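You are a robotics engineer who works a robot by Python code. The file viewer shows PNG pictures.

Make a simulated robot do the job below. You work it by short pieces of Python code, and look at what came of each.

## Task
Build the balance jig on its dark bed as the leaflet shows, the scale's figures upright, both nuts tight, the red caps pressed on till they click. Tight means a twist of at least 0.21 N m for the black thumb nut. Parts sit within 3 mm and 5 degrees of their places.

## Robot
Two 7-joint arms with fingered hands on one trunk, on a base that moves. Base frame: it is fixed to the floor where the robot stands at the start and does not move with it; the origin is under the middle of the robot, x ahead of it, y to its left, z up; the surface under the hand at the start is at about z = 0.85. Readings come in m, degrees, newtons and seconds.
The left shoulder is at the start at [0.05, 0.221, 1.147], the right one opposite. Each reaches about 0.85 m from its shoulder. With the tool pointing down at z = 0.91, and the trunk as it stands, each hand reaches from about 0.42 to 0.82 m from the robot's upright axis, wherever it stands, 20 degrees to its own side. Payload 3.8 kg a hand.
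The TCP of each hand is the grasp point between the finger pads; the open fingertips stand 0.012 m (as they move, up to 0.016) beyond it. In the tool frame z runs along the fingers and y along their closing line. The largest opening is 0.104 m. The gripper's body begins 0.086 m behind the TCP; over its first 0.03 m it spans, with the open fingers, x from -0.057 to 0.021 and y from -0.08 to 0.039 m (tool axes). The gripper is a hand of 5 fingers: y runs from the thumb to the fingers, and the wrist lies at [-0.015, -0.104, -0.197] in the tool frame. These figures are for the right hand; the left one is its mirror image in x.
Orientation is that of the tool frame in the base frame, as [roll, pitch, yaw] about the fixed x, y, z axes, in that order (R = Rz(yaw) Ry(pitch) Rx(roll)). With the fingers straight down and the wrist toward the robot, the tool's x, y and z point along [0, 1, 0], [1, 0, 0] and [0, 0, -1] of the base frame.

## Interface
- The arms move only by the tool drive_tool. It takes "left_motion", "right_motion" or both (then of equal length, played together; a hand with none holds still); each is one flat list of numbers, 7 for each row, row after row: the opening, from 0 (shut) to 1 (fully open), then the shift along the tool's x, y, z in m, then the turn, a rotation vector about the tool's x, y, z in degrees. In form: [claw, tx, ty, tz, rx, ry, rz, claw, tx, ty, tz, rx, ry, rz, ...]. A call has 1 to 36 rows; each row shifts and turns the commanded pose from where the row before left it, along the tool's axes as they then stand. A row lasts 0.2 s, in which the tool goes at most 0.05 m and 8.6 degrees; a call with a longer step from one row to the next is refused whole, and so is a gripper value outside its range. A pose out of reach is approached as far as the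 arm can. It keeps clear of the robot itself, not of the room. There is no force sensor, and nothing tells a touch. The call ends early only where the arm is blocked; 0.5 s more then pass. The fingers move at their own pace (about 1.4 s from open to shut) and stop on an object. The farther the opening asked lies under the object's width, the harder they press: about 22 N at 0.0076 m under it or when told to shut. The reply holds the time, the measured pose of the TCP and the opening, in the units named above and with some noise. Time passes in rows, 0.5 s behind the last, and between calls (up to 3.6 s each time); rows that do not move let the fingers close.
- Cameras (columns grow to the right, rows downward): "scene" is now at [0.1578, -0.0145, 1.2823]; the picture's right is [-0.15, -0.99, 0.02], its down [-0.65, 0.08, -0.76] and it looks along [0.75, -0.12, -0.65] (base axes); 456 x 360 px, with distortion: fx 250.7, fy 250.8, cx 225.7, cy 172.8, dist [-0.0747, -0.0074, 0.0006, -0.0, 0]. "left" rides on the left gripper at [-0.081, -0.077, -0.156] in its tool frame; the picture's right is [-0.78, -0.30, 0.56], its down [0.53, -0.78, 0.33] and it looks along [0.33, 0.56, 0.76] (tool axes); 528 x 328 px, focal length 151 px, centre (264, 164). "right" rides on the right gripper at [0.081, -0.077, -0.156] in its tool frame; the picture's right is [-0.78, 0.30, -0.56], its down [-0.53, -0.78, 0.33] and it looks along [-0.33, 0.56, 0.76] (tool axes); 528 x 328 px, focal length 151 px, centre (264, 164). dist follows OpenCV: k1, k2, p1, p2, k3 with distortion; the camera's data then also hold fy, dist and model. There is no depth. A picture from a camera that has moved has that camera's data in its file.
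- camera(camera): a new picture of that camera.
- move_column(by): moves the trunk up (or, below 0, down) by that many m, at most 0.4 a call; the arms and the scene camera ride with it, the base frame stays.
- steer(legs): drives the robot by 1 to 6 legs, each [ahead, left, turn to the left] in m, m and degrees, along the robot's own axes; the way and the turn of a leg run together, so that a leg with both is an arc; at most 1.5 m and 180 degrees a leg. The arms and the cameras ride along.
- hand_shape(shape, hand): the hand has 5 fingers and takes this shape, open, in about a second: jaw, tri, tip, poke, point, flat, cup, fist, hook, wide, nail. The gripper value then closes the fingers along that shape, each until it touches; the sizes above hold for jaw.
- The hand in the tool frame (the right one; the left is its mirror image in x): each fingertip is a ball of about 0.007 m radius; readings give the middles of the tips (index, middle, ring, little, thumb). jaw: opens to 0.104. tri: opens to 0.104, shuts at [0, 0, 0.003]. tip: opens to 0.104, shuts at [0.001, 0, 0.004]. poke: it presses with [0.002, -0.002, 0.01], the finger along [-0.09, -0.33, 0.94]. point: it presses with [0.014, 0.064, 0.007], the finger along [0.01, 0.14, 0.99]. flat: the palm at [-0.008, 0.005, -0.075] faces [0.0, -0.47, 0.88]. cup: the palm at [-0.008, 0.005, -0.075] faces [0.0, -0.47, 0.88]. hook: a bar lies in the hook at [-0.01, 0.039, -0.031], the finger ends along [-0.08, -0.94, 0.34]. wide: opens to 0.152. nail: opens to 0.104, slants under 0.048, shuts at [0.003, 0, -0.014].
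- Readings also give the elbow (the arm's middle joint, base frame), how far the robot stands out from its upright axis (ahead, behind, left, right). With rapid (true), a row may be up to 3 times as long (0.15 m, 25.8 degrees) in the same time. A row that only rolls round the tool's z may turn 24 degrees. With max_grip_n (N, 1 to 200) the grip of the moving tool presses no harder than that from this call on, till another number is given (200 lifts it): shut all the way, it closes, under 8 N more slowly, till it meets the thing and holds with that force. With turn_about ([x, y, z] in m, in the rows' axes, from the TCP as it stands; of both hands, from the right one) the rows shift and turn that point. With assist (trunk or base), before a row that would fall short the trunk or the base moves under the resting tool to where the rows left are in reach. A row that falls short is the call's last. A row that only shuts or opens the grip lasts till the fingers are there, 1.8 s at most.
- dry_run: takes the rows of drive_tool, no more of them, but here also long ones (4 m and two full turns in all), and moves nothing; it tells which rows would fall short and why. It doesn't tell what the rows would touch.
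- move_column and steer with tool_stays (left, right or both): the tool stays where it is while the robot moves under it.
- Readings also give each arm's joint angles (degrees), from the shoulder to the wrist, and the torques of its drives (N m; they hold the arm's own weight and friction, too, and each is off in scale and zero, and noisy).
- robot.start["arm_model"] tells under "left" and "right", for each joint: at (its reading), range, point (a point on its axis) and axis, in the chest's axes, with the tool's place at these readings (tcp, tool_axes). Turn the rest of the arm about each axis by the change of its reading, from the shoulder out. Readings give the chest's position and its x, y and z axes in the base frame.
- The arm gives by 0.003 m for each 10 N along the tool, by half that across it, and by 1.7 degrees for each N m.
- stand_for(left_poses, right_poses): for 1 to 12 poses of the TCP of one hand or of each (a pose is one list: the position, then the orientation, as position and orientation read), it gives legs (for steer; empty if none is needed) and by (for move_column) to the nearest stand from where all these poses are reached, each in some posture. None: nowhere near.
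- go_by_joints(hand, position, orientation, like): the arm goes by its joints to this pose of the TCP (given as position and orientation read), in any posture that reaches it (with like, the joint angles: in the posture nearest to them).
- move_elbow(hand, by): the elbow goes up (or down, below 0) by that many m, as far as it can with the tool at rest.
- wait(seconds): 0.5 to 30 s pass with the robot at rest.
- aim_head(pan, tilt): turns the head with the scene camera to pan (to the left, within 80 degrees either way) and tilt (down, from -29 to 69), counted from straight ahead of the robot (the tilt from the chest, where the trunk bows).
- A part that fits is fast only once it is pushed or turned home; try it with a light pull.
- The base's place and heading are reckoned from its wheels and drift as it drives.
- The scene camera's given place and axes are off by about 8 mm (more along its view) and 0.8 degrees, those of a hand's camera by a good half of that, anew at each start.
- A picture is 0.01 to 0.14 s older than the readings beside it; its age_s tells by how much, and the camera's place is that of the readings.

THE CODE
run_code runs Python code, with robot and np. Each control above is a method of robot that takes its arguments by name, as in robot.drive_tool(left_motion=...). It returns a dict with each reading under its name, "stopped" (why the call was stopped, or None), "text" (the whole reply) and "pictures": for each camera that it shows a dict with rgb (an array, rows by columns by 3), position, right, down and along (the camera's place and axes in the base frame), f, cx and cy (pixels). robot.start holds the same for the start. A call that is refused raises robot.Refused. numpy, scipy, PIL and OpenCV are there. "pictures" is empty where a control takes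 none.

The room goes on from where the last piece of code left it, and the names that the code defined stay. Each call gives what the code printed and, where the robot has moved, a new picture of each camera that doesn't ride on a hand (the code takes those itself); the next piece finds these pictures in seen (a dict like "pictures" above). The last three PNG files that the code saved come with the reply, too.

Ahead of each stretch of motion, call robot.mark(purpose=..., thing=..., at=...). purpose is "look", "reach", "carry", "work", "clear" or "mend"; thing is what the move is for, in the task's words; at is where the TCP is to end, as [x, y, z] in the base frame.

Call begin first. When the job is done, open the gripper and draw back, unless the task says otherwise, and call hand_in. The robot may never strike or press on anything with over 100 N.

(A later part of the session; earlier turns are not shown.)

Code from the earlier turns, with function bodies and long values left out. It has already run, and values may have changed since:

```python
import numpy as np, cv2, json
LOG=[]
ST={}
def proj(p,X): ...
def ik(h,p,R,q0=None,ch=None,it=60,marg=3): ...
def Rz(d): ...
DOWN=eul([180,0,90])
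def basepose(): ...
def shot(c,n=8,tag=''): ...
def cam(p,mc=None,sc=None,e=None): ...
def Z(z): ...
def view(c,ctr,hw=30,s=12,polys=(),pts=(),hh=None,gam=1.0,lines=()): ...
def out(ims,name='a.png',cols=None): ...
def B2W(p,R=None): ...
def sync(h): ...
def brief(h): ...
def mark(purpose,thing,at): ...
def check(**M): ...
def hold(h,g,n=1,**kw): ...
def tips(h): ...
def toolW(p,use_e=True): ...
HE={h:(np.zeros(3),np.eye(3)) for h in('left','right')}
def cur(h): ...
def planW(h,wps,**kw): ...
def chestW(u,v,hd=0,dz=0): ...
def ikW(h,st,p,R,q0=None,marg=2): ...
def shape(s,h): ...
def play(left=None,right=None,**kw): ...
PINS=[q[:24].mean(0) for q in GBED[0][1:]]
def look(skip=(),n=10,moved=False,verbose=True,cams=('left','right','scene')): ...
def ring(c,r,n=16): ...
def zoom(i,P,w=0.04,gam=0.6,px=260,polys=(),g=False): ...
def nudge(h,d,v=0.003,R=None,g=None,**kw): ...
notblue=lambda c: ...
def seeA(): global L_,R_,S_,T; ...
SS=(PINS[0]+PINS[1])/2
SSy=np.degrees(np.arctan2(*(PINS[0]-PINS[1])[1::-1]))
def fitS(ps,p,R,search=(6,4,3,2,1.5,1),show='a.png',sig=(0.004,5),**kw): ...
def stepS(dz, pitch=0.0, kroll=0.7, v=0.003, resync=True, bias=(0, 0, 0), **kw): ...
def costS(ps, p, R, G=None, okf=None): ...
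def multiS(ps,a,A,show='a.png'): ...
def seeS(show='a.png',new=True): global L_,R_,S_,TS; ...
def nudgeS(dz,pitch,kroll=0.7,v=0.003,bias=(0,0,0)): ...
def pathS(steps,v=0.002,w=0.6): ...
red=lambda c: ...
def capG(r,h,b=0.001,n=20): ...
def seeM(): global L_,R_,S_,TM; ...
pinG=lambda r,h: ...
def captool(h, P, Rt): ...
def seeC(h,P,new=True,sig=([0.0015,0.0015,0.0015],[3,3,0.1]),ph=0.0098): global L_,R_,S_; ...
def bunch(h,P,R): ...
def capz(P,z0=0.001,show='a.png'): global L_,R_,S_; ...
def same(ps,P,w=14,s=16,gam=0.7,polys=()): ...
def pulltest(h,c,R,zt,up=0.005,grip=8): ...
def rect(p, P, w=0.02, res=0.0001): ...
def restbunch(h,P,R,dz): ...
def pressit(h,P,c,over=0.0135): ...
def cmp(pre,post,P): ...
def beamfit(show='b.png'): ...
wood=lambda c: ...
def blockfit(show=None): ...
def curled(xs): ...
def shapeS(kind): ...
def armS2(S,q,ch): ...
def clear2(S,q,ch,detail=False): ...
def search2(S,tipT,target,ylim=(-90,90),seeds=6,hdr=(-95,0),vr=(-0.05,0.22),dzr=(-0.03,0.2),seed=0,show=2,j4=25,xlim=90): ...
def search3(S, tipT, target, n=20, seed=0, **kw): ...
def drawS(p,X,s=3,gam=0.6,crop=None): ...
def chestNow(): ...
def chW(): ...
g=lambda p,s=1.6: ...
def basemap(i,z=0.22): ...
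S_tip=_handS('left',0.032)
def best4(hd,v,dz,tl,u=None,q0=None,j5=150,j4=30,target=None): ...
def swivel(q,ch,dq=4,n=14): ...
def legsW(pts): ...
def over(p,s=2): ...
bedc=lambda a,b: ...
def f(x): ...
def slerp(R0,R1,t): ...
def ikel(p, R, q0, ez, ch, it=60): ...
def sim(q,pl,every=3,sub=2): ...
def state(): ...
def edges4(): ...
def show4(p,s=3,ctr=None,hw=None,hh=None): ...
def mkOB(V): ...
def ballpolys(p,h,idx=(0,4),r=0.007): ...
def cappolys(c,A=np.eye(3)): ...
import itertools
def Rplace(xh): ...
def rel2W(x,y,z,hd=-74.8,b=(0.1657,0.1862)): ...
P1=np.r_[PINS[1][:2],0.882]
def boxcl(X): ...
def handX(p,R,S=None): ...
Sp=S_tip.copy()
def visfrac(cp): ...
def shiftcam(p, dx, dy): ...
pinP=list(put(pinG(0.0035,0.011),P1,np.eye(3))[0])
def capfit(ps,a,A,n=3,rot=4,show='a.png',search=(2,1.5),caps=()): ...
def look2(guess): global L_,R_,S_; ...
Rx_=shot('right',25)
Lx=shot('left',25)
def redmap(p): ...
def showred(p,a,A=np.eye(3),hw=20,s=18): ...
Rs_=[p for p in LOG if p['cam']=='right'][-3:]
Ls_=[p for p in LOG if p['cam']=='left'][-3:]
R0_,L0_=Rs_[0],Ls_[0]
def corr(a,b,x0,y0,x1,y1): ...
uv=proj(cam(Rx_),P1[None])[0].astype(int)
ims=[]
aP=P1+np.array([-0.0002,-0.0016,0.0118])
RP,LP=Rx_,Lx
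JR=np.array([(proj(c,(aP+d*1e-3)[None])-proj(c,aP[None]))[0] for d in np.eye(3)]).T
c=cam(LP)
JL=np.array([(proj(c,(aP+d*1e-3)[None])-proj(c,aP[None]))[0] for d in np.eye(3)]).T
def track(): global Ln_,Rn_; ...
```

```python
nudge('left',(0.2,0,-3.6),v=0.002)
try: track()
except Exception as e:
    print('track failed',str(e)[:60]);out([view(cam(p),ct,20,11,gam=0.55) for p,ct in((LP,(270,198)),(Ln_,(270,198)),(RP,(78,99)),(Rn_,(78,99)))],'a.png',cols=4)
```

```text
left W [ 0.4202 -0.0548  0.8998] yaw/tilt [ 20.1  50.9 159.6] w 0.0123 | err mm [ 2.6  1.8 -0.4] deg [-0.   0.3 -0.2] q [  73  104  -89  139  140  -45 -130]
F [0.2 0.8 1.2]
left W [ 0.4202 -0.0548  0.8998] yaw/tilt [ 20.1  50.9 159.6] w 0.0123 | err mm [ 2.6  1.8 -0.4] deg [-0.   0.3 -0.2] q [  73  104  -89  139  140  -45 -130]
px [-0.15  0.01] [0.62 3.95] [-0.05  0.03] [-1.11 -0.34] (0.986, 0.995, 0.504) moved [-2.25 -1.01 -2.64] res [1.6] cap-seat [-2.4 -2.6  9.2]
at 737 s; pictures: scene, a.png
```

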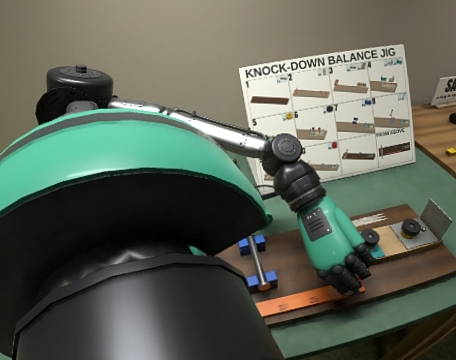

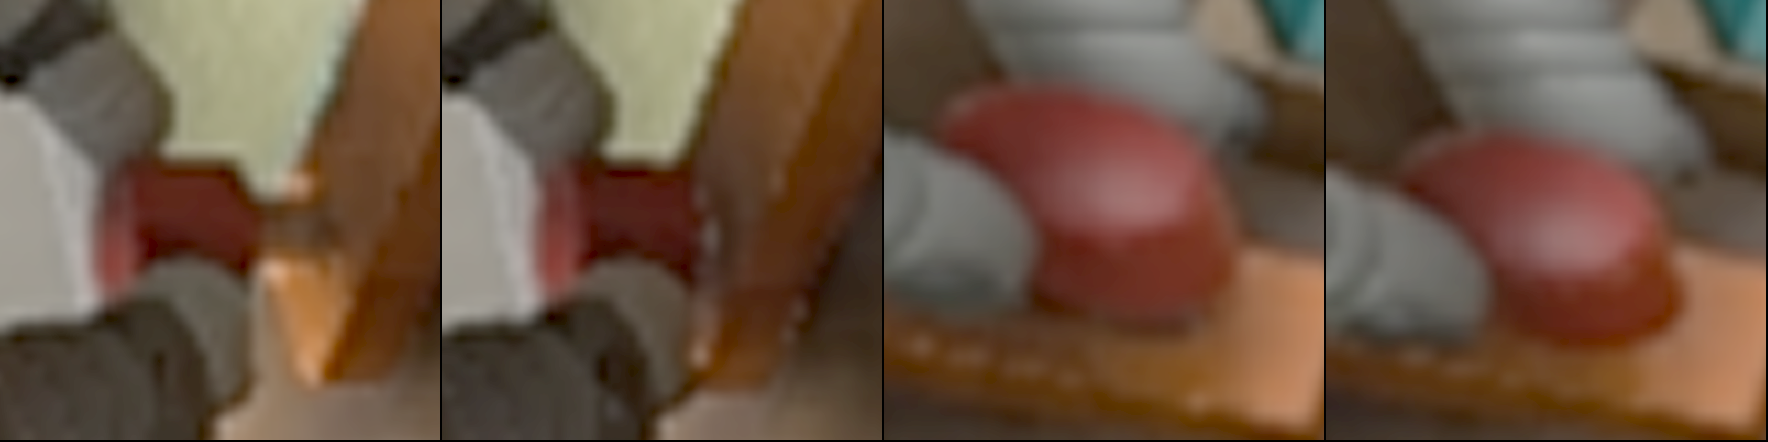

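```python
nudge('left',(0,0,-2.0),v=0.002)
mark('clear','red cap on the scale\'s right pin',P1+Z(0.066))
hold('left',0.24,2);sync('left');p,Rcur=cur('left');RU=Rz(-85-90)@DOWN
HE['left']=(np.zeros(3),np.eye(3));p,Rcur=cur('left')
wp=[(p+Z(0.016),Rcur,0.24),(P1+Z(0.066),RU,0.3)]
pl=planW('left',wp,v=0.012,blend=0.006)
for p_,R__,g_ in pl:
    a,A=B2W(p_,R__);print(a.round(3),boxcl(handX(a,A,Sp)))
assert check(left=pl);play(left=pl)
L_,R_,S_=look(verbose=True);c1=capz(P1,z0=0.0019)
```

```text
left W [ 0.4211 -0.054   0.8985] yaw/tilt [ 20.2  50.9 159.8] w 0.0123 | err mm [3.5 2.6 0.3] deg [ 0.   0.4 -0.1] q [  73  104  -89  139  140  -45 -130]
F [-0.2 -0.3 -0.8]
left W [ 0.4211 -0.054   0.8985] yaw/tilt [ 20.2  50.9 159.8] w 0.0123 | err mm [3.5 2.6 0.3] deg [ 0.   0.4 -0.1] q [  73  104  -89  139  140  -45 -130]
left W [ 0.4211 -0.054   0.8987] yaw/tilt [ 20.1  50.9 159.8] w 0.0242 | err mm [3.5 2.6 0.5] deg [ 0.   0.4 -0.1] q [  73  104  -89  139  140  -45 -130]
[ 0.422 -0.054  0.905] {'fork': 17, 'nut': 39, 'nut2': 116, 'block': 12, 'grey': 162, 'axle': 34, 'beam': 264, 'bed': 29}
[ 0.421 -0.054  0.915] {'fork': 16, 'nut': 39, 'nut2': 116, 'block': 21, 'grey': 161, 'axle': 51, 'beam': 268, 'bed': 40}
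[ 0.42  -0.056  0.922] {'fork': 16, 'nut': 39, 'nut2': 115, 'block': 28, 'grey': 154, 'axle': 78, 'beam': 280, 'bed': 49}
[ 0.42  -0.057  0.928] {'fork': 15, 'nut': 41, 'nut2': 115, 'block': 34, 'grey': 147, 'axle': 97, 'beam': 295, 'bed': 56}
[ 0.419 -0.058  0.935] {'fork': 17, 'nut': 43, 'nut2': 115, 'block': 41, 'grey': 141, 'axle': 106, 'beam': 314, 'bed': 63}
[ 0.418 -0.06   0.941] {'fork': 21, 'nut': 46, 'nut2': 112, 'block': 48, 'grey': 135, 'axle': 111, 'beam': 335, 'bed': 68}
[ 0.417 -0.061  0.946] {'fork': 24, 'nut': 49, 'nut2': 109, 'block': 53, 'grey': 130, 'axle': 114, 'beam': 352, 'bed': 73}
[ 0.417 -0.061  0.948] {'fork': 26, 'nut': 50, 'nut2': 108, 'block': 56, 'grey': 128, 'axle': 116, 'beam': 361, 'bed': 75}
left W [ 0.4146 -0.0644  0.9481] yaw/tilt [   0.4    0.4 -175.1] w 0.0303 | err mm [-2.3 -2.9  0.1] deg [ 0.3 -0.2 -0.1] q [ 76  84 -67 135 118 -69 -55]
stand 189 base [0.1656 0.1858]
  left pts 0 edges 166 med 0.27 tcp off [-1.5 -0.4  0.7]
  right pts 0 edges 228 med 0.16 tcp off [0.2 0.1 0. ]
  scene pts 0 edges 177 med 0.11
pos [ 0.4179 -0.062   0.8852] yaw 0.0 moved mm [ 1.  -0.5  1.3] 0.0 +- [0.2 0.2 0.4] px [[0.04, -0.04], [0.04, -0.05], [0.01, 0.04]]
cap-seat [ 1.  -0.5  3.2]
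at 741 s; pictures: scene, a.png
```

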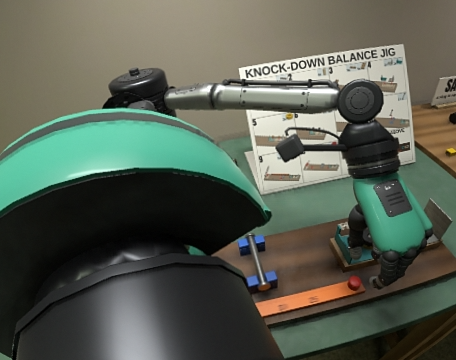

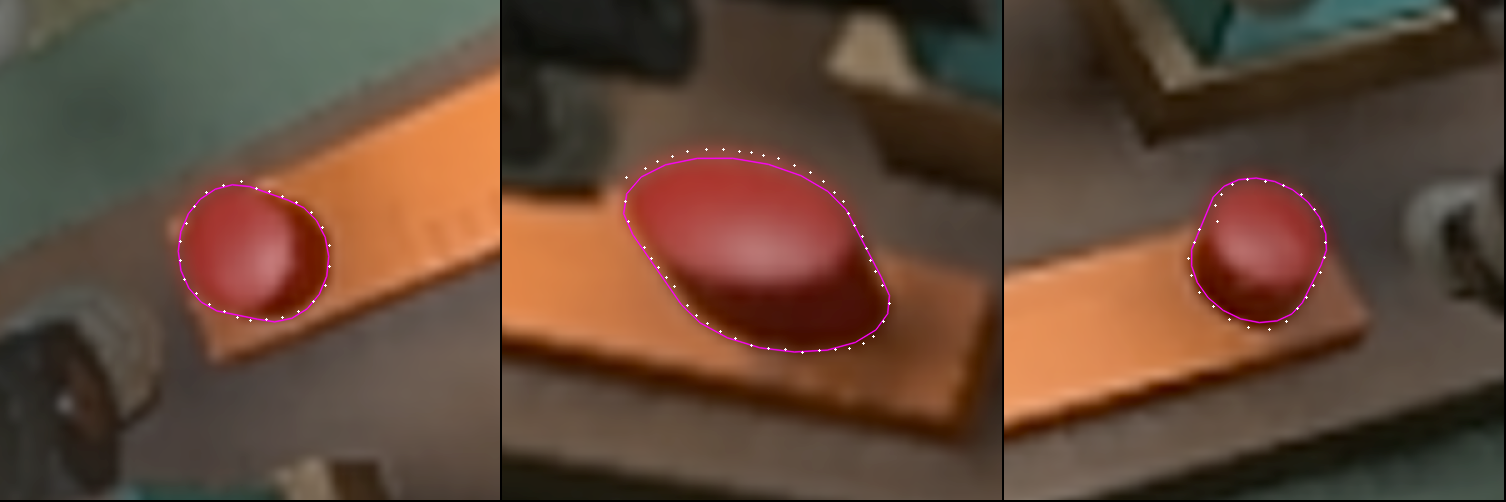

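```python
PE1=P1+Z(0.0013);mark('work','press the red cap on the scale\'s right pin till it clicks',PE1+Z(0.02))
shape('tri','left');sync('left')
pp=np.r_[c1[:2],0]-RU@np.array([0,0.001,0])
pl=planW('left',[(pp+Z(PE1[2]+0.031),RU,0.0)],n=7);pl=[(p_,R__,max(0.,0.8-0.16*i)) for i,(p_,R__,g_) in enumerate(pl)]
print(len(pl),[round(x[2],2) for x in pl]);play(left=pl,max_grip_n=25);print(tips('left')[[0,1,4]])
c1=capz(PE1,z0=0.0018);brief('left');PRE=(L_,R_,S_)
t=tips('left');m=(t[0]+t[1]+2*t[4])/4;pm,Rm=cur('left');print('off',((c1-(pm+Rm@m))*1e3).round(1))
out([zoom(k,PE1+Z(0.015),w=0.026,px=260,polys=ballpolys(L_,'left',(0,1,4))) for k in(L_,R_,S_)],'b.png')
```

```text
7 [0.8, 0.64, 0.48, 0.32, 0.16, 0.0, 0.0]
left W [ 0.4188 -0.0614  0.9135] yaw/tilt [  -0.1    0.  -174.7] w 0.0174 | err mm [-0.1  0.5 -0.8] deg [0.  0.1 0.3] q [ 71  86 -70 135 115 -65 -59]
[[-0.0094  0.0137  0.0036]
 [ 0.0088  0.0148  0.0047]
 [-0.0003 -0.0179  0.0026]]
pos [ 0.4174 -0.0619  0.8842] yaw 0.0 moved mm [ 0.6 -0.4 -0.9] 0.0 +- [0.4 0.3 0.6] px [[-0.01, 0.01], [-0.01, 0.01], [-0.0, -0.01]]
cap-seat [ 0.6 -0.4  0.9]
left W [ 0.4183 -0.0617  0.9137] yaw/tilt [  -0.2    0.1 -174.6] w 0.0174 | err mm [-0.1  0.5 -0.8] deg [0.  0.1 0.3] q [ 71  86 -70 135 115 -65 -59]
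off [ -2.6  -0.7 -26.1]
at 744 s; pictures: scene, a.png, b.png
```

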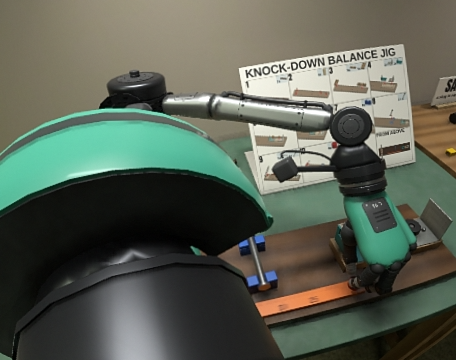

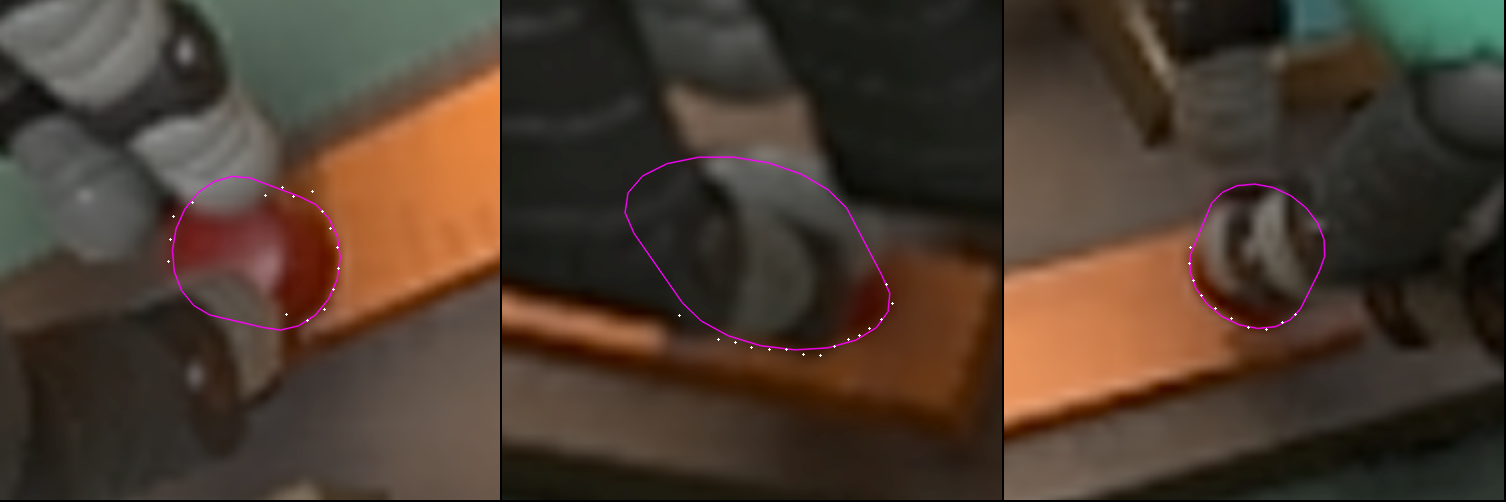

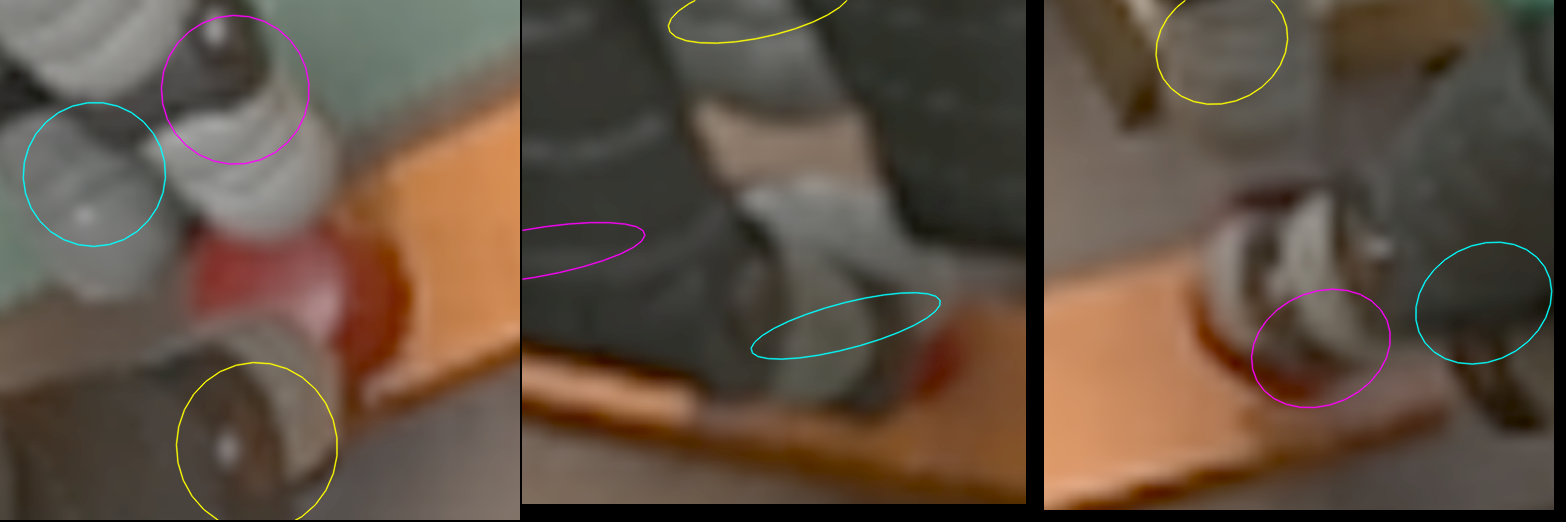

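```python
r=robot.camera(camera='left');print(r['text'][:700])
L_,R_,S_=look(verbose=True);print(tips('left')[[0,1,4]],ST['left_width'],ST['time'])
out([zoom(k,PE1+Z(0.015),w=0.026,px=260,polys=ballpolys(L_,'left',(0,1,4)) if k is L_ else ()) for k in(L_,R_,S_)],'b.png')
```

```text
taken
stand 192 base [0.1651 0.1855]
  left pts 0 edges 132 med 0.25 tcp off [-1.8 -0.6  0.9]
  right pts 0 edges 218 med 0.15 tcp off [ 0.3  0.2 -0. ]
  scene pts 0 edges 197 med 0.15
[[-0.0094  0.0137  0.0036]
 [ 0.0088  0.0148  0.0047]
 [-0.0003 -0.0179  0.0026]] 0.0174 744.1
at 744 s; pictures: b.png
```

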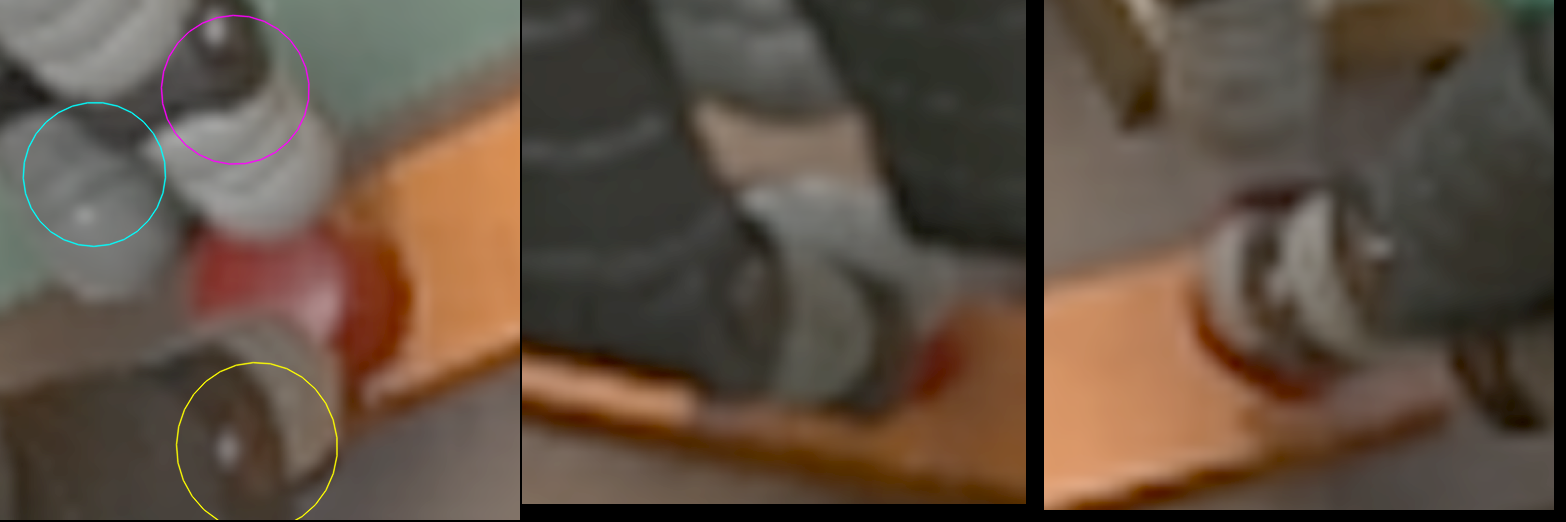

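```python
c1=P1+np.array([0.0007,-0.0004,0.0031]);pm,Rm=cur('left');d=(c1-(pm+Rm@np.array([0,0.0005,0.003])))*1e3;print(d)
nudge('left',(d[0],d[1],-2.5),v=0.003)
L_,R_,S_=look(verbose=True);t=tips('left');print(t[[0,1,4]],ST['left_width']);pm,Rm=cur('left');print((pm+t[[0,1,4]]@Rm.T-c1-Z(0.0138))*1e3);PRE=(L_,R_,S_)
out([zoom(k,PE1+Z(0.015),w=0.026,px=260,polys=ballpolys(L_,'left',(0,1,4))+cappolys(c1) if k is L_ else cappolys(c1)) for k in(L_,R_,S_)],'b.png')
```

```text
[ -0.2047  -0.0801 -25.5957]
left W [ 0.418  -0.062   0.9116] yaw/tilt [  -0.2    0.1 -174.6] w 0.0002 | err mm [-0.2  0.4 -0.4] deg [0.  0.1 0.3] q [ 71  86 -70 135 114 -65 -59]
F [-2.3 -2.6 -2.9]
left W [ 0.418  -0.062   0.9116] yaw/tilt [  -0.2    0.1 -174.6] w 0.0002 | err mm [-0.2  0.4 -0.4] deg [0.  0.1 0.3] q [ 71  86 -70 135 114 -65 -59]
stand 193 base [0.1651 0.1857]
  left pts 0 edges 127 med 0.24 tcp off [-1.8 -0.4  0.7]
  right pts 0 edges 215 med 0.15 tcp off [0.3 0.2 0. ]
  scene pts 0 edges 196 med 0.14
[[-0.0079  0.002   0.0042]
 [ 0.0086  0.002   0.0033]
 [ 0.0001 -0.0037  0.0016]] 0.0002
[[-2.4116  7.9277  8.2769]
 [-0.8963 -8.5032  9.1655]
 [ 4.0029  0.483  10.8616]]
at 745 s; pictures: scene, b.png
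```

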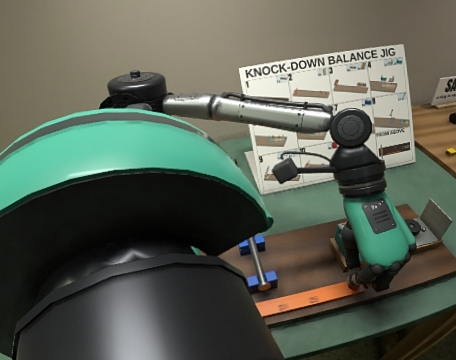

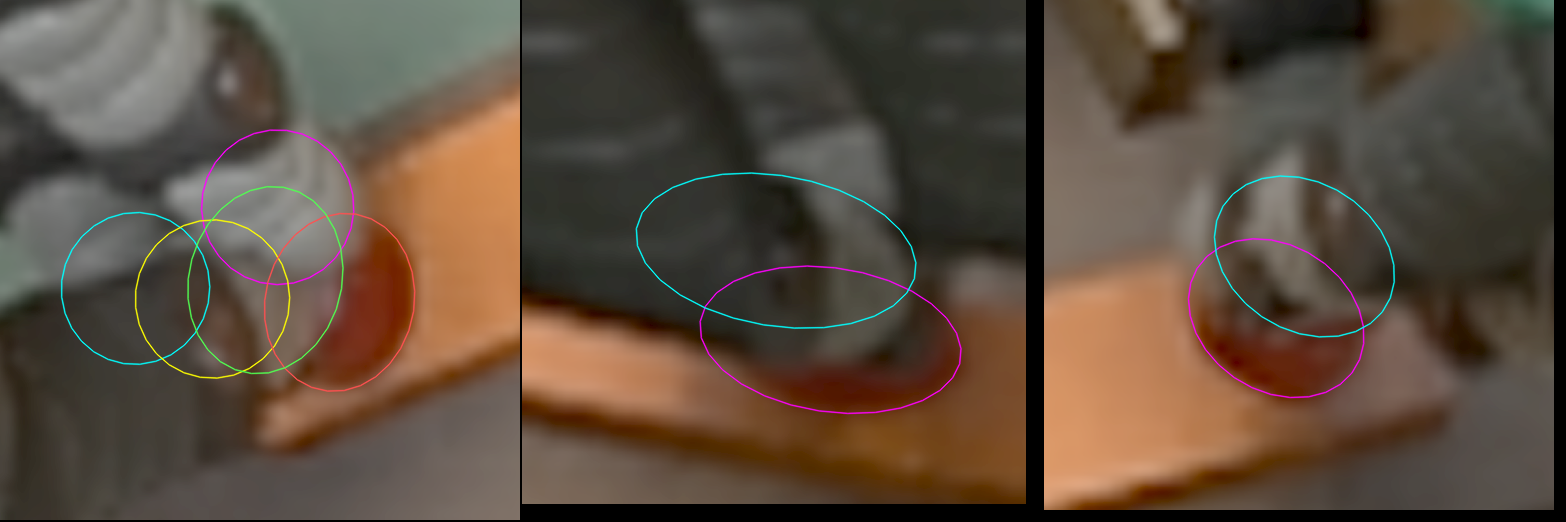

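```python
c1b=pressit('left',PE1,c1);POST=(L_,R_,S_);cmp(PRE,POST,PE1)
```

```text
centre [-1.2 -0.1  0. ]
left W [ 0.4155 -0.059   0.9095] yaw/tilt [  -0.4   -0.2 -174.8] w 0.0002 | err mm [-1.4  3.1 14.9] deg [-0.2  0.2  0.2] q [ 70  85 -70 135 114 -64 -59]
F [ -3.3  -7.1 -38.7]
[[-0.0059  0.0037  0.0045]
 [ 0.0086  0.0002  0.0025]
 [-0.0002 -0.0016  0.0005]]
pos [ 0.4175 -0.0619  0.8832] yaw 0.0 moved mm [ 0.6 -0.4 -1.1] 0.0 +- [0.3 0.3 0.5] px [[0.01, -0.01], [0.01, -0.01], [0.01, 0.01]]
cap-seat [ 0.6 -0.4 -0.1]
left W [ 0.4181 -0.0603  0.9153] yaw/tilt [   0.     0.1 -174.5] w 0.0002 | err mm [1.1 1.9 1. ] deg [ 0.  -0.1  0.5] q [ 71  86 -69 135 115 -65 -58]
pos [ 0.4173 -0.0622  0.8833] yaw 0.0 moved mm [ 0.4 -0.7 -1. ] 0.0 +- [0.3 0.3 0.6] px [[0.02, -0.01], [0.01, -0.02], [0.02, 0.01]]
cap-seat [ 0.4 -0.7  0. ]
at 748 s; pictures: scene, a.png, b.png
```

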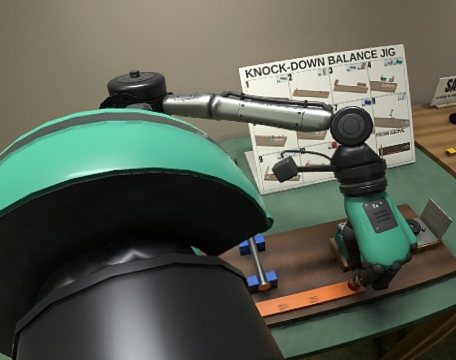

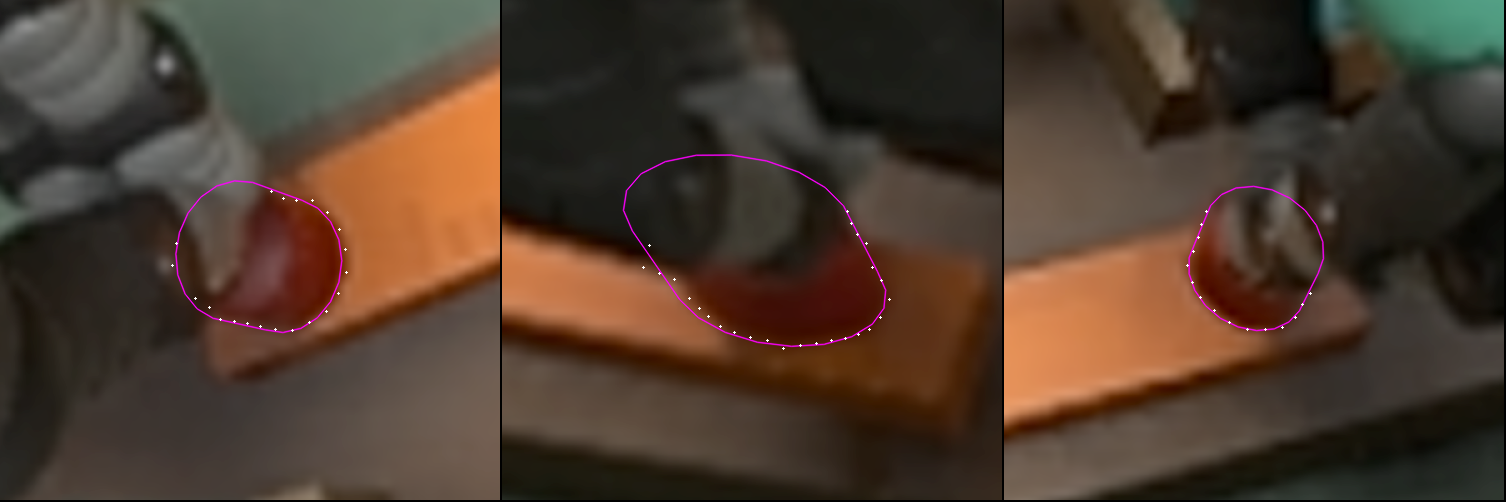

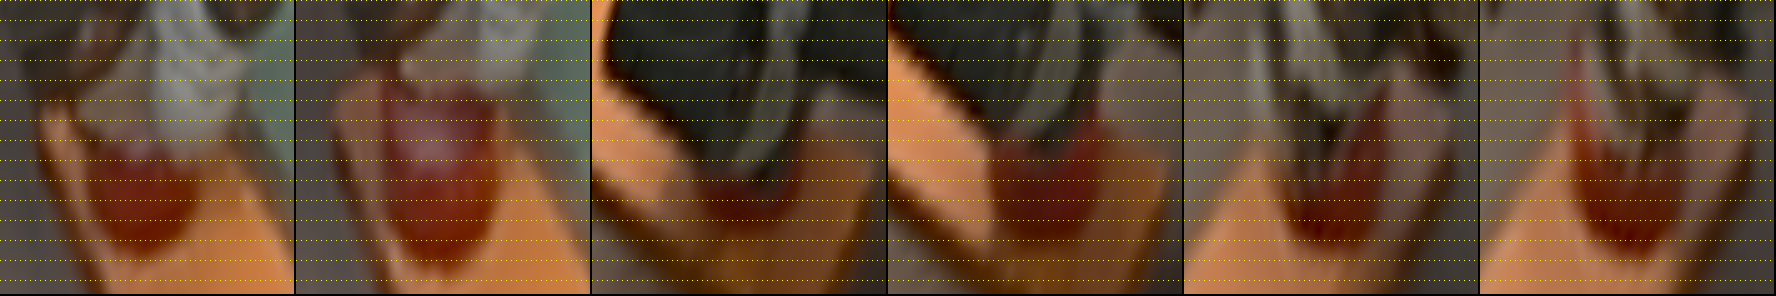

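```python
mark('work','light pull on the red cap on the scale\'s right pin',PE1+Z(0.014))
c1=P1+np.array([0.0005,-0.0005,0.0013])
pulltest('left',c1,RU,zt=PE1[2]+0.0115,up=0.0035,grip=4)
c=capz(PE1,z0=0.0005);POST2=(L_,R_,S_);cmp(POST,POST2,PE1);brief('left')
```

```text
left W [ 0.4174 -0.0604  0.9151] yaw/tilt [  -0.1    0.1 -174.6] w 0.026 | err mm [ 0.1  0.  -0.3] deg [0. 0. 0.] q [ 71  86 -69 135 115 -65 -58]
left W [ 0.4181 -0.0628  0.8932] yaw/tilt [  -0.1    0.2 -175.3] w 0.0236 | err mm [-0.  -0.9 -1.6] deg [ 0.1  0.1 -0.3] q [ 68  85 -71 134 112 -63 -60]
left W [ 0.4177 -0.0628  0.8934] yaw/tilt [  -0.2    0.1 -175.3] w 0.0095 | err mm [-0.5 -0.9 -1.4] deg [ 0.1  0.1 -0.3] q [ 68  85 -71 134 113 -63 -60]
[[-0.0085  0.0132  0.0046]
 [ 0.0078  0.0143  0.004 ]
 [-0.0004 -0.0129  0.0033]]
left W [ 0.4185 -0.0619  0.8962] yaw/tilt [  -0.2    0.1 -175.3] w 0.0103 | err mm [ 0.3  0.  -2.1] deg [ 0.   0.1 -0.3] q [ 68  85 -70 134 113 -64 -60]
F [1.4 1.  4.4] hand rose 2.8
[[-0.0095  0.0134  0.0044]
 [ 0.0089  0.0131  0.004 ]
 [-0.0004 -0.0129  0.0033]]
pos [ 0.4171 -0.0624  0.8834] yaw 0.0 moved mm [ 0.2 -0.9 -0.4] 0.0 +- [0.4 0.4 0.8] px [[0.03, -0.02], [0.01, -0.01], [0.03, -0.01]]
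cap-seat [ 0.2 -0.9  0.1]
left W [ 0.4183 -0.0624  0.8965] yaw/tilt [  -0.3    0.1 -175.2] w 0.0103 | err mm [ 0.3  0.  -2.1] deg [ 0.   0.1 -0.3] q [ 68  85 -70 134 113 -64 -60]
at 753 s; pictures: scene, a.png, b.png
```

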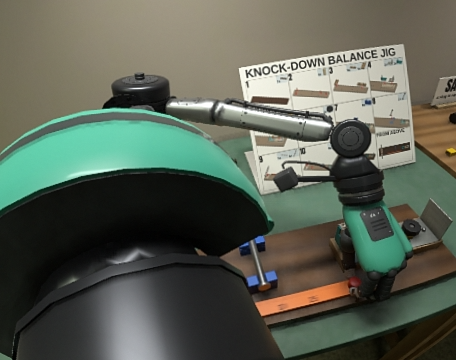

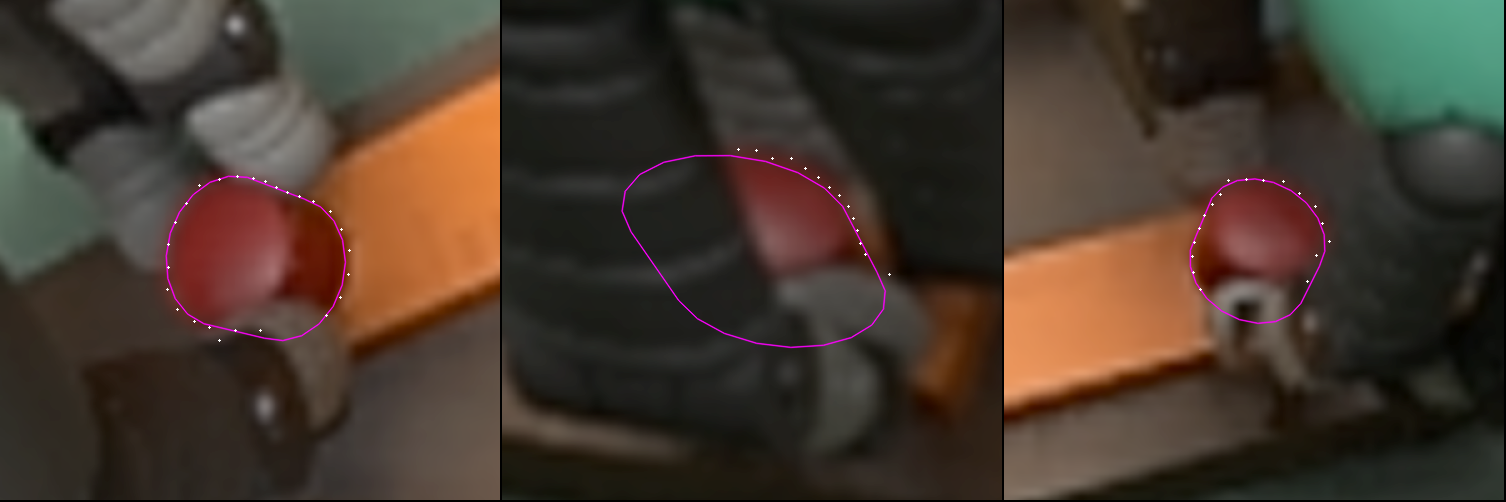

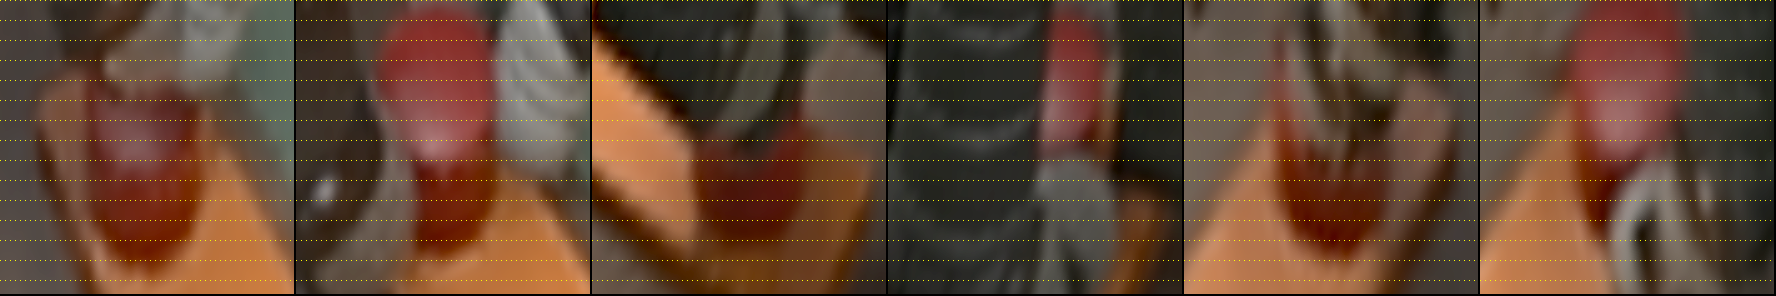

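```python
Rs_=[p for p in LOG if p['cam']=='right' and p['st']['time']>740];print([(p['id'],p['st']['time']) for p in Rs_])
ims=[]
for p in(Rs_[1],Rs_[-1]):
    im=view(cam(p),(80,101),22,18,gam=0.6)
    for k in range(0,im.shape[0],36): im[k,::4]=(255,255,0);im[::4,k]=(255,255,0)
    ims.append(im)
out(ims,'a.png');print(corr(Rs_[1],Rs_[-1],100,118,125,135),corr(Rs_[1],Rs_[-1],60,124,95,140))
```

```text
[(647, 741.0), (650, 741.0), (653, 744.1), (656, 744.1), (659, 745.2), (662, 747.1), (665, 748.3), (668, 752.9)]
(array([ 0.83, -0.14]), 0.922) (array([-40.04,  -6.35]), 0.985)
at 753 s; pictures: a.png
```

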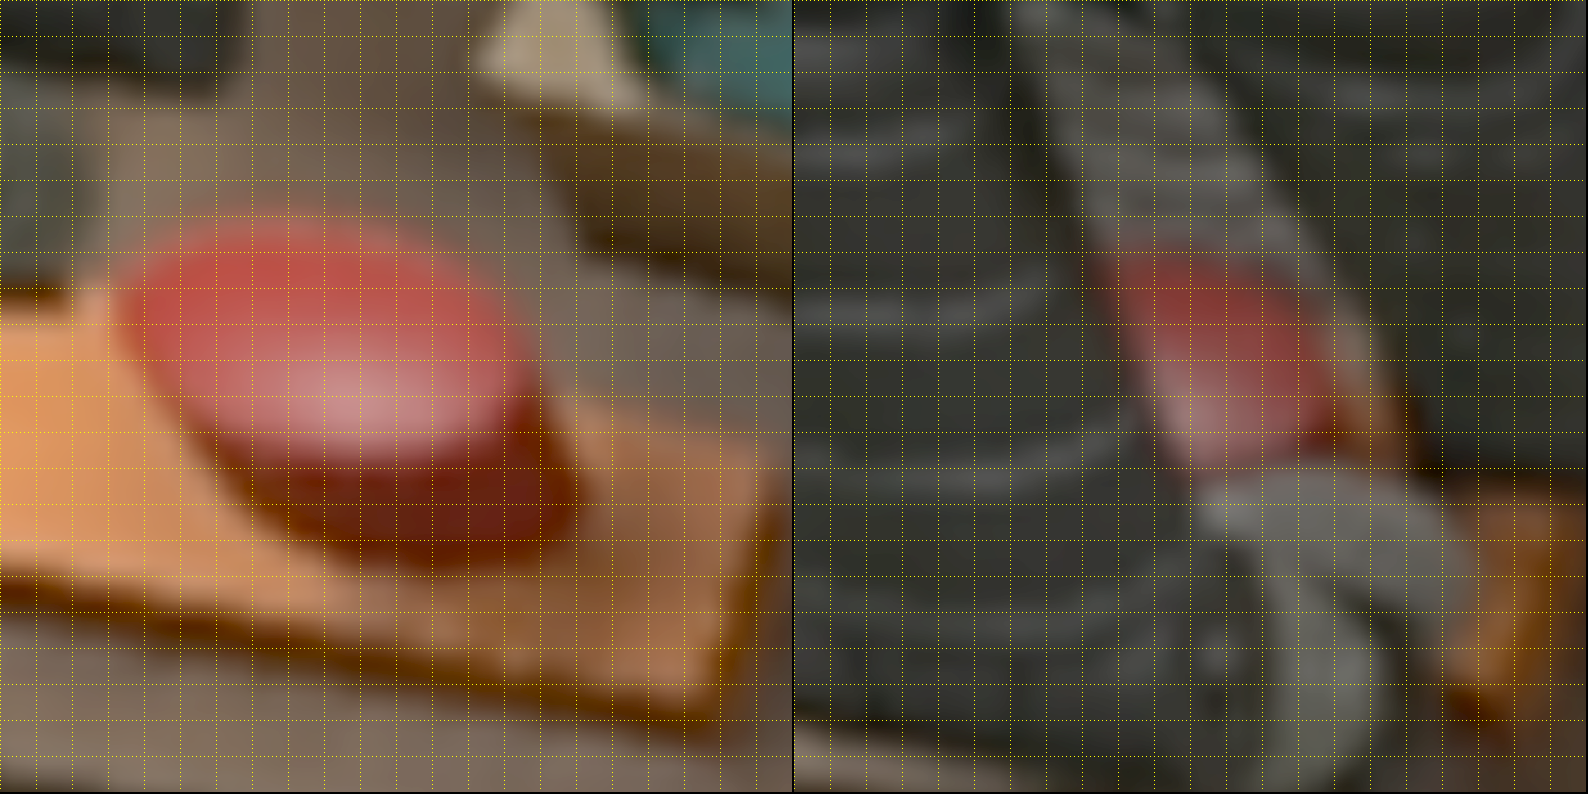

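```python
P0=np.r_[PINS[0][:2],0.882];STN=(-0.045,0.262,0)
chN=chestW(*STN);Sr=S_tip*np.array([-1,1,1,1]);ql=np.array(ST['left_joint angles']);qr=np.array(ST['right_joint angles'])
cl_=cam(L_);pl_,Rl_=toolW(L_);lpos=Rl_.T@(cl_['position']-pl_);lR=Rl_.T@cl_['R']
def vis(cp,XX,a):
    d=a-cp;d/=np.linalg.norm(d);e1=np.cross(d,[0,0,1]);e1/=np.linalg.norm(e1);e2=np.cross(e1,[0,0,1.]);e2*=np.sign(e2@(-d))
    pts=[a+0.0089*(np.cos(t)*e1+np.sin(t)*e2) for t in np.linspace(0,np.pi,9)]+[a+s*0.0089*e1+Z(z) for s in(-1,1) for z in(0.004,0.008)]+[P0+s*0.0035*e1+Z(z) for s in(-1,1) for z in(0.0,0.004)]
    v=[]
    for x in pts:
        r=cp-x;Ln=np.linalg.norm(r);r=r/Ln;w=XX[:,:3]-x;t=np.clip(w@r,0.002,Ln-0.04);v.append((np.linalg.norm(w-t[:,None]*r,axis=1)>XX[:,3]).all())
    return float(np.mean(v))
Srp=Sp*np.array([-1,1,1,1]);tri_t=np.array([[0.009,0.0104,0.0046,0.007],[-0.0097,0.0122,0.0035,0.007],[0,-0.014,0.003,0.0075]])
for ywr in(0,15,30,48):
    Rr0=Rz(ywr)@DOWN;pr0=P0+Z(0.027);XR=np.vstack([handX(pr0,Rr0,Srp),handX(pr0,Rr0,tri_t)]);aa=P0+Z(0.0145)
    print('right yaw',ywr,'scene sees',round(vis(np.r_[STN[:2],0]+[0.158,-0.0145,1.282],XR,aa),2),ikW('right',STN,P0+Z(0.011),Rr0))
    res=[]
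    for x,y,yw in itertools.product((0.32,0.37,0.42,0.47,0.52),(0.12,0.16,0.2,0.25),(-100,-80,-60,-40,-20)):
        p=np.array([STN[0]+x,STN[1]+y,0.985]);Rt_=Rz(yw)@DOWN;cp=p+Rt_@lpos;d=(Rt_@lR).T@(aa-cp);uv=np.array([264,164])+151*d[:2]/d[2]
        if d[2]<=0 or not(15<uv[0]<513 and 15<uv[1]<313): continue
        XO=handX(p,Rt_)[:-5];gap=(np.linalg.norm(handX(p,Rt_)[:,None,:3]-np.vstack([XR,XR+[0,0,0.08,0]])[None,:,:3],axis=2)-S_tip[:,3][:,None]-np.tile(XR[:,3],2)[None]).min()
        if gap<0.04: continue
        q,e=ik('left',p,Rt_,ql,chN,marg=5)
        if e>1e-3: continue
        res.append((round(vis(cp,np.vstack([XR,XO]),aa),2),round(float(d[2]),3),x,y,yw,uv.round().tolist(),round(float(gap),3),q.round().tolist()))
    res.sort(key=lambda r:-r[0]/r[1]**0.7)
    for r in res[:4]: print('   ',r)
```

```text
right yaw 0 scene sees 0.24 ([87, 27, -89, 116, -138, 90, -91], np.float64(0.0))
    (0.59, 0.178, 0.52, 0.25, -20, [454.0, 95.0], 0.051, [81.0, 72.0, -65.0, 114.0, 75.0, -66.0, 23.0])
    (0.59, 0.21, 0.47, 0.25, -20, [406.0, 86.0], 0.045, [78.0, 81.0, -62.0, 125.0, 76.0, -65.0, 27.0])
    (0.59, 0.231, 0.52, 0.25, -40, [384.0, 77.0], 0.086, [81.0, 71.0, -65.0, 107.0, 91.0, -64.0, -6.0])
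    (0.59, 0.263, 0.47, 0.25, -40, [348.0, 81.0], 0.086, [79.0, 80.0, -63.0, 119.0, 93.0, -62.0, -2.0])
right yaw 15 scene sees 0.18 ([87, 32, -89, 118, -136, 79, -106], np.float64(0.1))
    (0.65, 0.178, 0.52, 0.25, -20, [454.0, 95.0], 0.08, [81.0, 72.0, -65.0, 114.0, 75.0, -66.0, 23.0])
    (0.65, 0.226, 0.52, 0.2, -40, [373.0, 106.0], 0.066, [83.0, 66.0, -67.0, 110.0, 86.0, -64.0, 3.0])
    (0.59, 0.21, 0.47, 0.25, -20, [406.0, 86.0], 0.068, [78.0, 81.0, -62.0, 125.0, 76.0, -65.0, 27.0])
    (0.65, 0.257, 0.52, 0.16, -60, [330.0, 120.0], 0.068, [84.0, 58.0, -67.0, 103.0, 96.0, -67.0, -18.0])
right yaw 30 scene sees 0.47 ([86, 36, -88, 118, -131, 68, -123], np.float64(0.1))
    (0.65, 0.21, 0.47, 0.25, -20, [406.0, 86.0], 0.098, [78.0, 81.0, -62.0, 125.0, 76.0, -65.0, 27.0])
    (0.59, 0.216, 0.47, 0.2, -20, [380.0, 115.0], 0.048, [81.0, 73.0, -64.0, 127.0, 71.0, -69.0, 35.0])
    (0.65, 0.258, 0.47, 0.2, -40, [338.0, 106.0], 0.086, [81.0, 74.0, -65.0, 121.0, 86.0, -63.0, 7.0])
    (0.65, 0.263, 0.47, 0.25, -40, [348.0, 81.0], 0.136, [79.0, 80.0, -63.0, 119.0, 93.0, -62.0, -2.0])
right yaw 48 scene sees 0.0 ([85, 39, -86, 115, -120, 58, -147], np.float64(0.2))
    (0.65, 0.248, 0.42, 0.2, -20, [349.0, 104.0], 0.086, [78.0, 81.0, -62.0, 138.0, 72.0, -69.0, 39.0])
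    (0.59, 0.242, 0.42, 0.25, -20, [370.0, 79.0], 0.135, [75.0, 90.0, -59.0, 136.0, 78.0, -62.0, 29.0])
    (0.65, 0.29, 0.42, 0.2, -40, [311.0, 106.0], 0.115, [79.0, 82.0, -62.0, 132.0, 87.0, -61.0, 11.0])
    (0.47, 0.185, 0.52, 0.2, -20, [422.0, 129.0], 0.101, [83.0, 65.0, -67.0, 116.0, 70.0, -69.0, 31.0])
at 753 s; pictures: none, as the robot has not moved
```

```python
pLw=rel2W(0.47,0.21,0.995);RLw=Rz(-35-74.8)@DOWN
mark('clear','red cap on the scale\'s right pin',pLw)
hold('left',0.24,2);sync('left');p,Rcur=cur('left')
wp=[(p+Z(0.03),Rcur,0.26),(np.r_[p[:2]+[0.005,-0.03],0.98],slerp(Rcur,RLw,0.25),0.3),(pLw,RLw,0.3)]
pl=planW('left',wp,v=0.025,blend=0.015);XRn=handX(*cur('right'),Sr)
for p_,R__,g_ in pl:
    a,A=B2W(p_,R__);X=handX(a,A);print(a.round(3),min(v for k,v in boxcl(X).items() if k!='bed'),round((np.linalg.norm(X[:,None,:3]-XRn[None,:,:3],axis=2)-X[:,3][:,None]-XRn[:,3][None]).min()*1e3))
assert check(left=pl);play(left=pl)
c=capz(PE1,z0=0.0005)
Rl=[p for p in LOG if p['cam']=='right'][-1];ims=[]
for p in(Rs_[1],Rl):
    im=view(cam(p),(80,101),22,14,gam=0.6)
    for k in range(0,im.shape[0],28): im[k,::4]=(255,255,0);im[::4,k]=(255,255,0)
    ims.append(im)
out(ims,'b.png');print('static',corr(Rs_[1],Rl,92,108,110,126),'cap',corr(Rs_[1],Rl,62,87,92,106))
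```

```text
left W [ 0.4183 -0.063   0.8971] yaw/tilt [  -0.2    0.  -175.1] w 0.0267 | err mm [ 0.2 -0.7 -1.5] deg [-0.   0.1 -0.3] q [ 69  85 -70 134 113 -64 -60]
[ 0.42  -0.062  0.909] 9 159
[ 0.421 -0.065  0.93 ] 11 153
[ 0.423 -0.076  0.951] 24 143
[ 0.425 -0.089  0.971] 43 135
[ 0.432 -0.105  0.98 ] 53 131
[ 0.442 -0.122  0.983] 58 131
[ 0.452 -0.139  0.985] 65 127
[ 0.462 -0.157  0.987] 58 121
[ 0.472 -0.174  0.989] 47 119
[ 0.482 -0.192  0.991] 43 122
[ 0.49  -0.205  0.993] 44 127
[ 0.494 -0.212  0.994] 45 131
left W [ 0.4891 -0.2138  0.9954] yaw/tilt [  -0.2    0.2 -109.8] w 0.0302 | err mm [-2.5 -1.5  0.4] deg [ 0.   0.2 -0. ] q [ 86  76 -69 123  86 -64  12]
pos [ 0.4164 -0.0608  0.8859] yaw 0.0 moved mm [-0.5  0.7  2.1] 0.0 +- [0.2 0.2 0.5] px [[-0.0, 0.03], [0.01, -0.0], [0.03, 0.03]]
cap-seat [-0.5  0.7  2.6]
static (array([-0.14, -0.72]), 0.856) cap (array([0.55, 0.7 ]), 0.936)
at 758 s; pictures: scene, a.png, b.png
```

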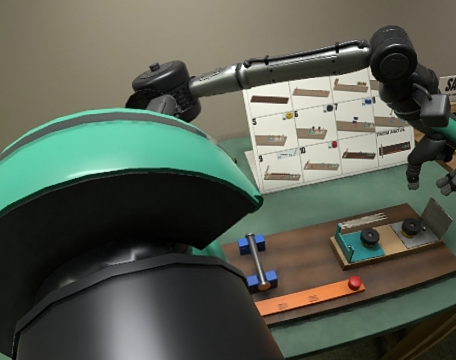

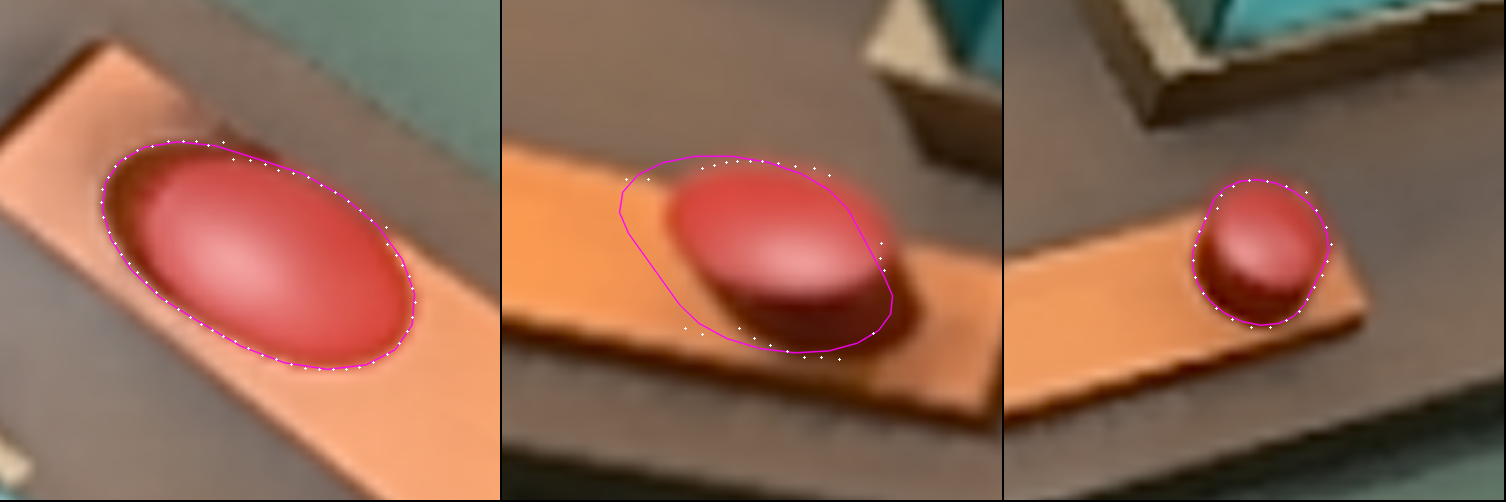

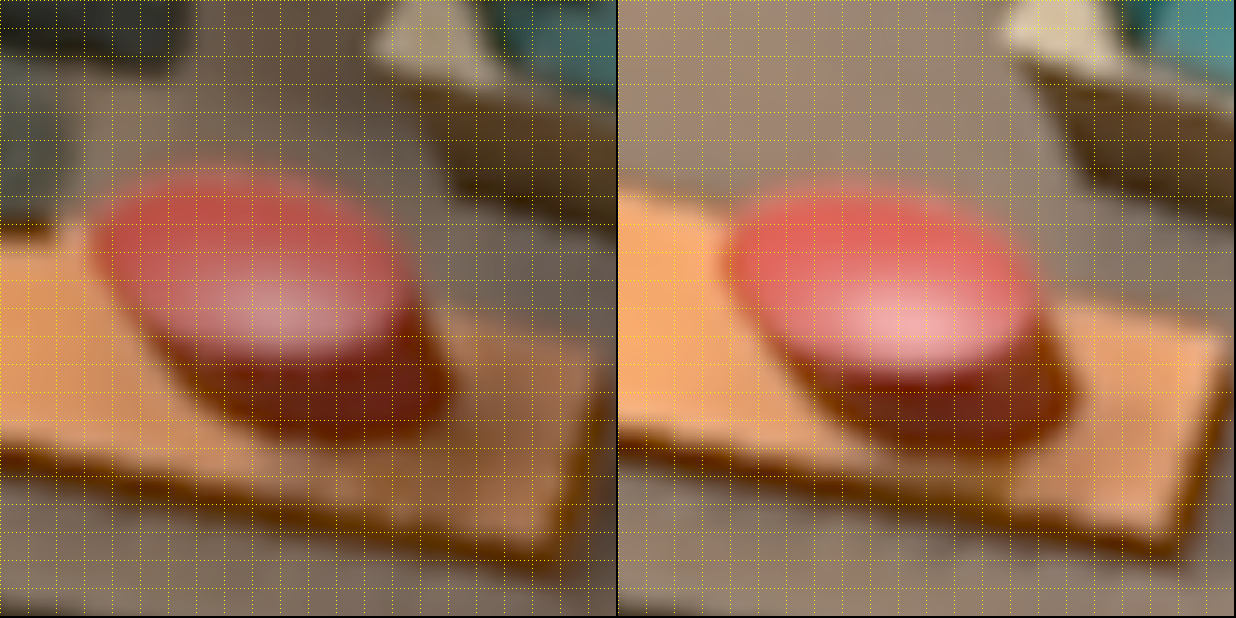

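```python
brief('left');brief('right');print(ST['time'],basepose(),ST['head pan, tilt'])
L_,R_,S_=look(verbose=True,moved=False)
out([view(cam(R_),(90,110),80,5,hh=60,gam=0.7),view(cam(S_),(320,270),100,4,hh=75,gam=0.8)],'a.png')
print(legsW([STN]))
```

```text
left W [ 0.4905 -0.2115  0.9945] yaw/tilt [   0.2    0.2 -110. ] w 0.0302 | err mm [-2.5 -1.5  0.4] deg [ 0.   0.2 -0. ] q [ 86  76 -69 123  86 -64  12]
right W [ 0.293  -0.2622  0.982 ] yaw/tilt [  0.   -0.3 -26.7] w 0.0095 | err mm [ 0.6 -0.7 -0.1] deg [ 0.  -0.2  0. ] q [  93   40  -79  116 -108   66 -150]
757.6 (array([0.2232, 0.1177, 0.    ]), -93.1) [66.1, 35.9]
stand 198 base [0.165  0.1863]
  left pts 0 edges 210 med 0.44 tcp off [-0.7  0.4  0.3]
  right pts 0 edges 260 med 0.14 tcp off [-0.3 -0.4 -0.1]
  scene pts 0 edges 287 med 0.19
[[-0.22865102152482175, -0.07257215807807302, 74.87238811695812]]
at 758 s; pictures: a.png
```

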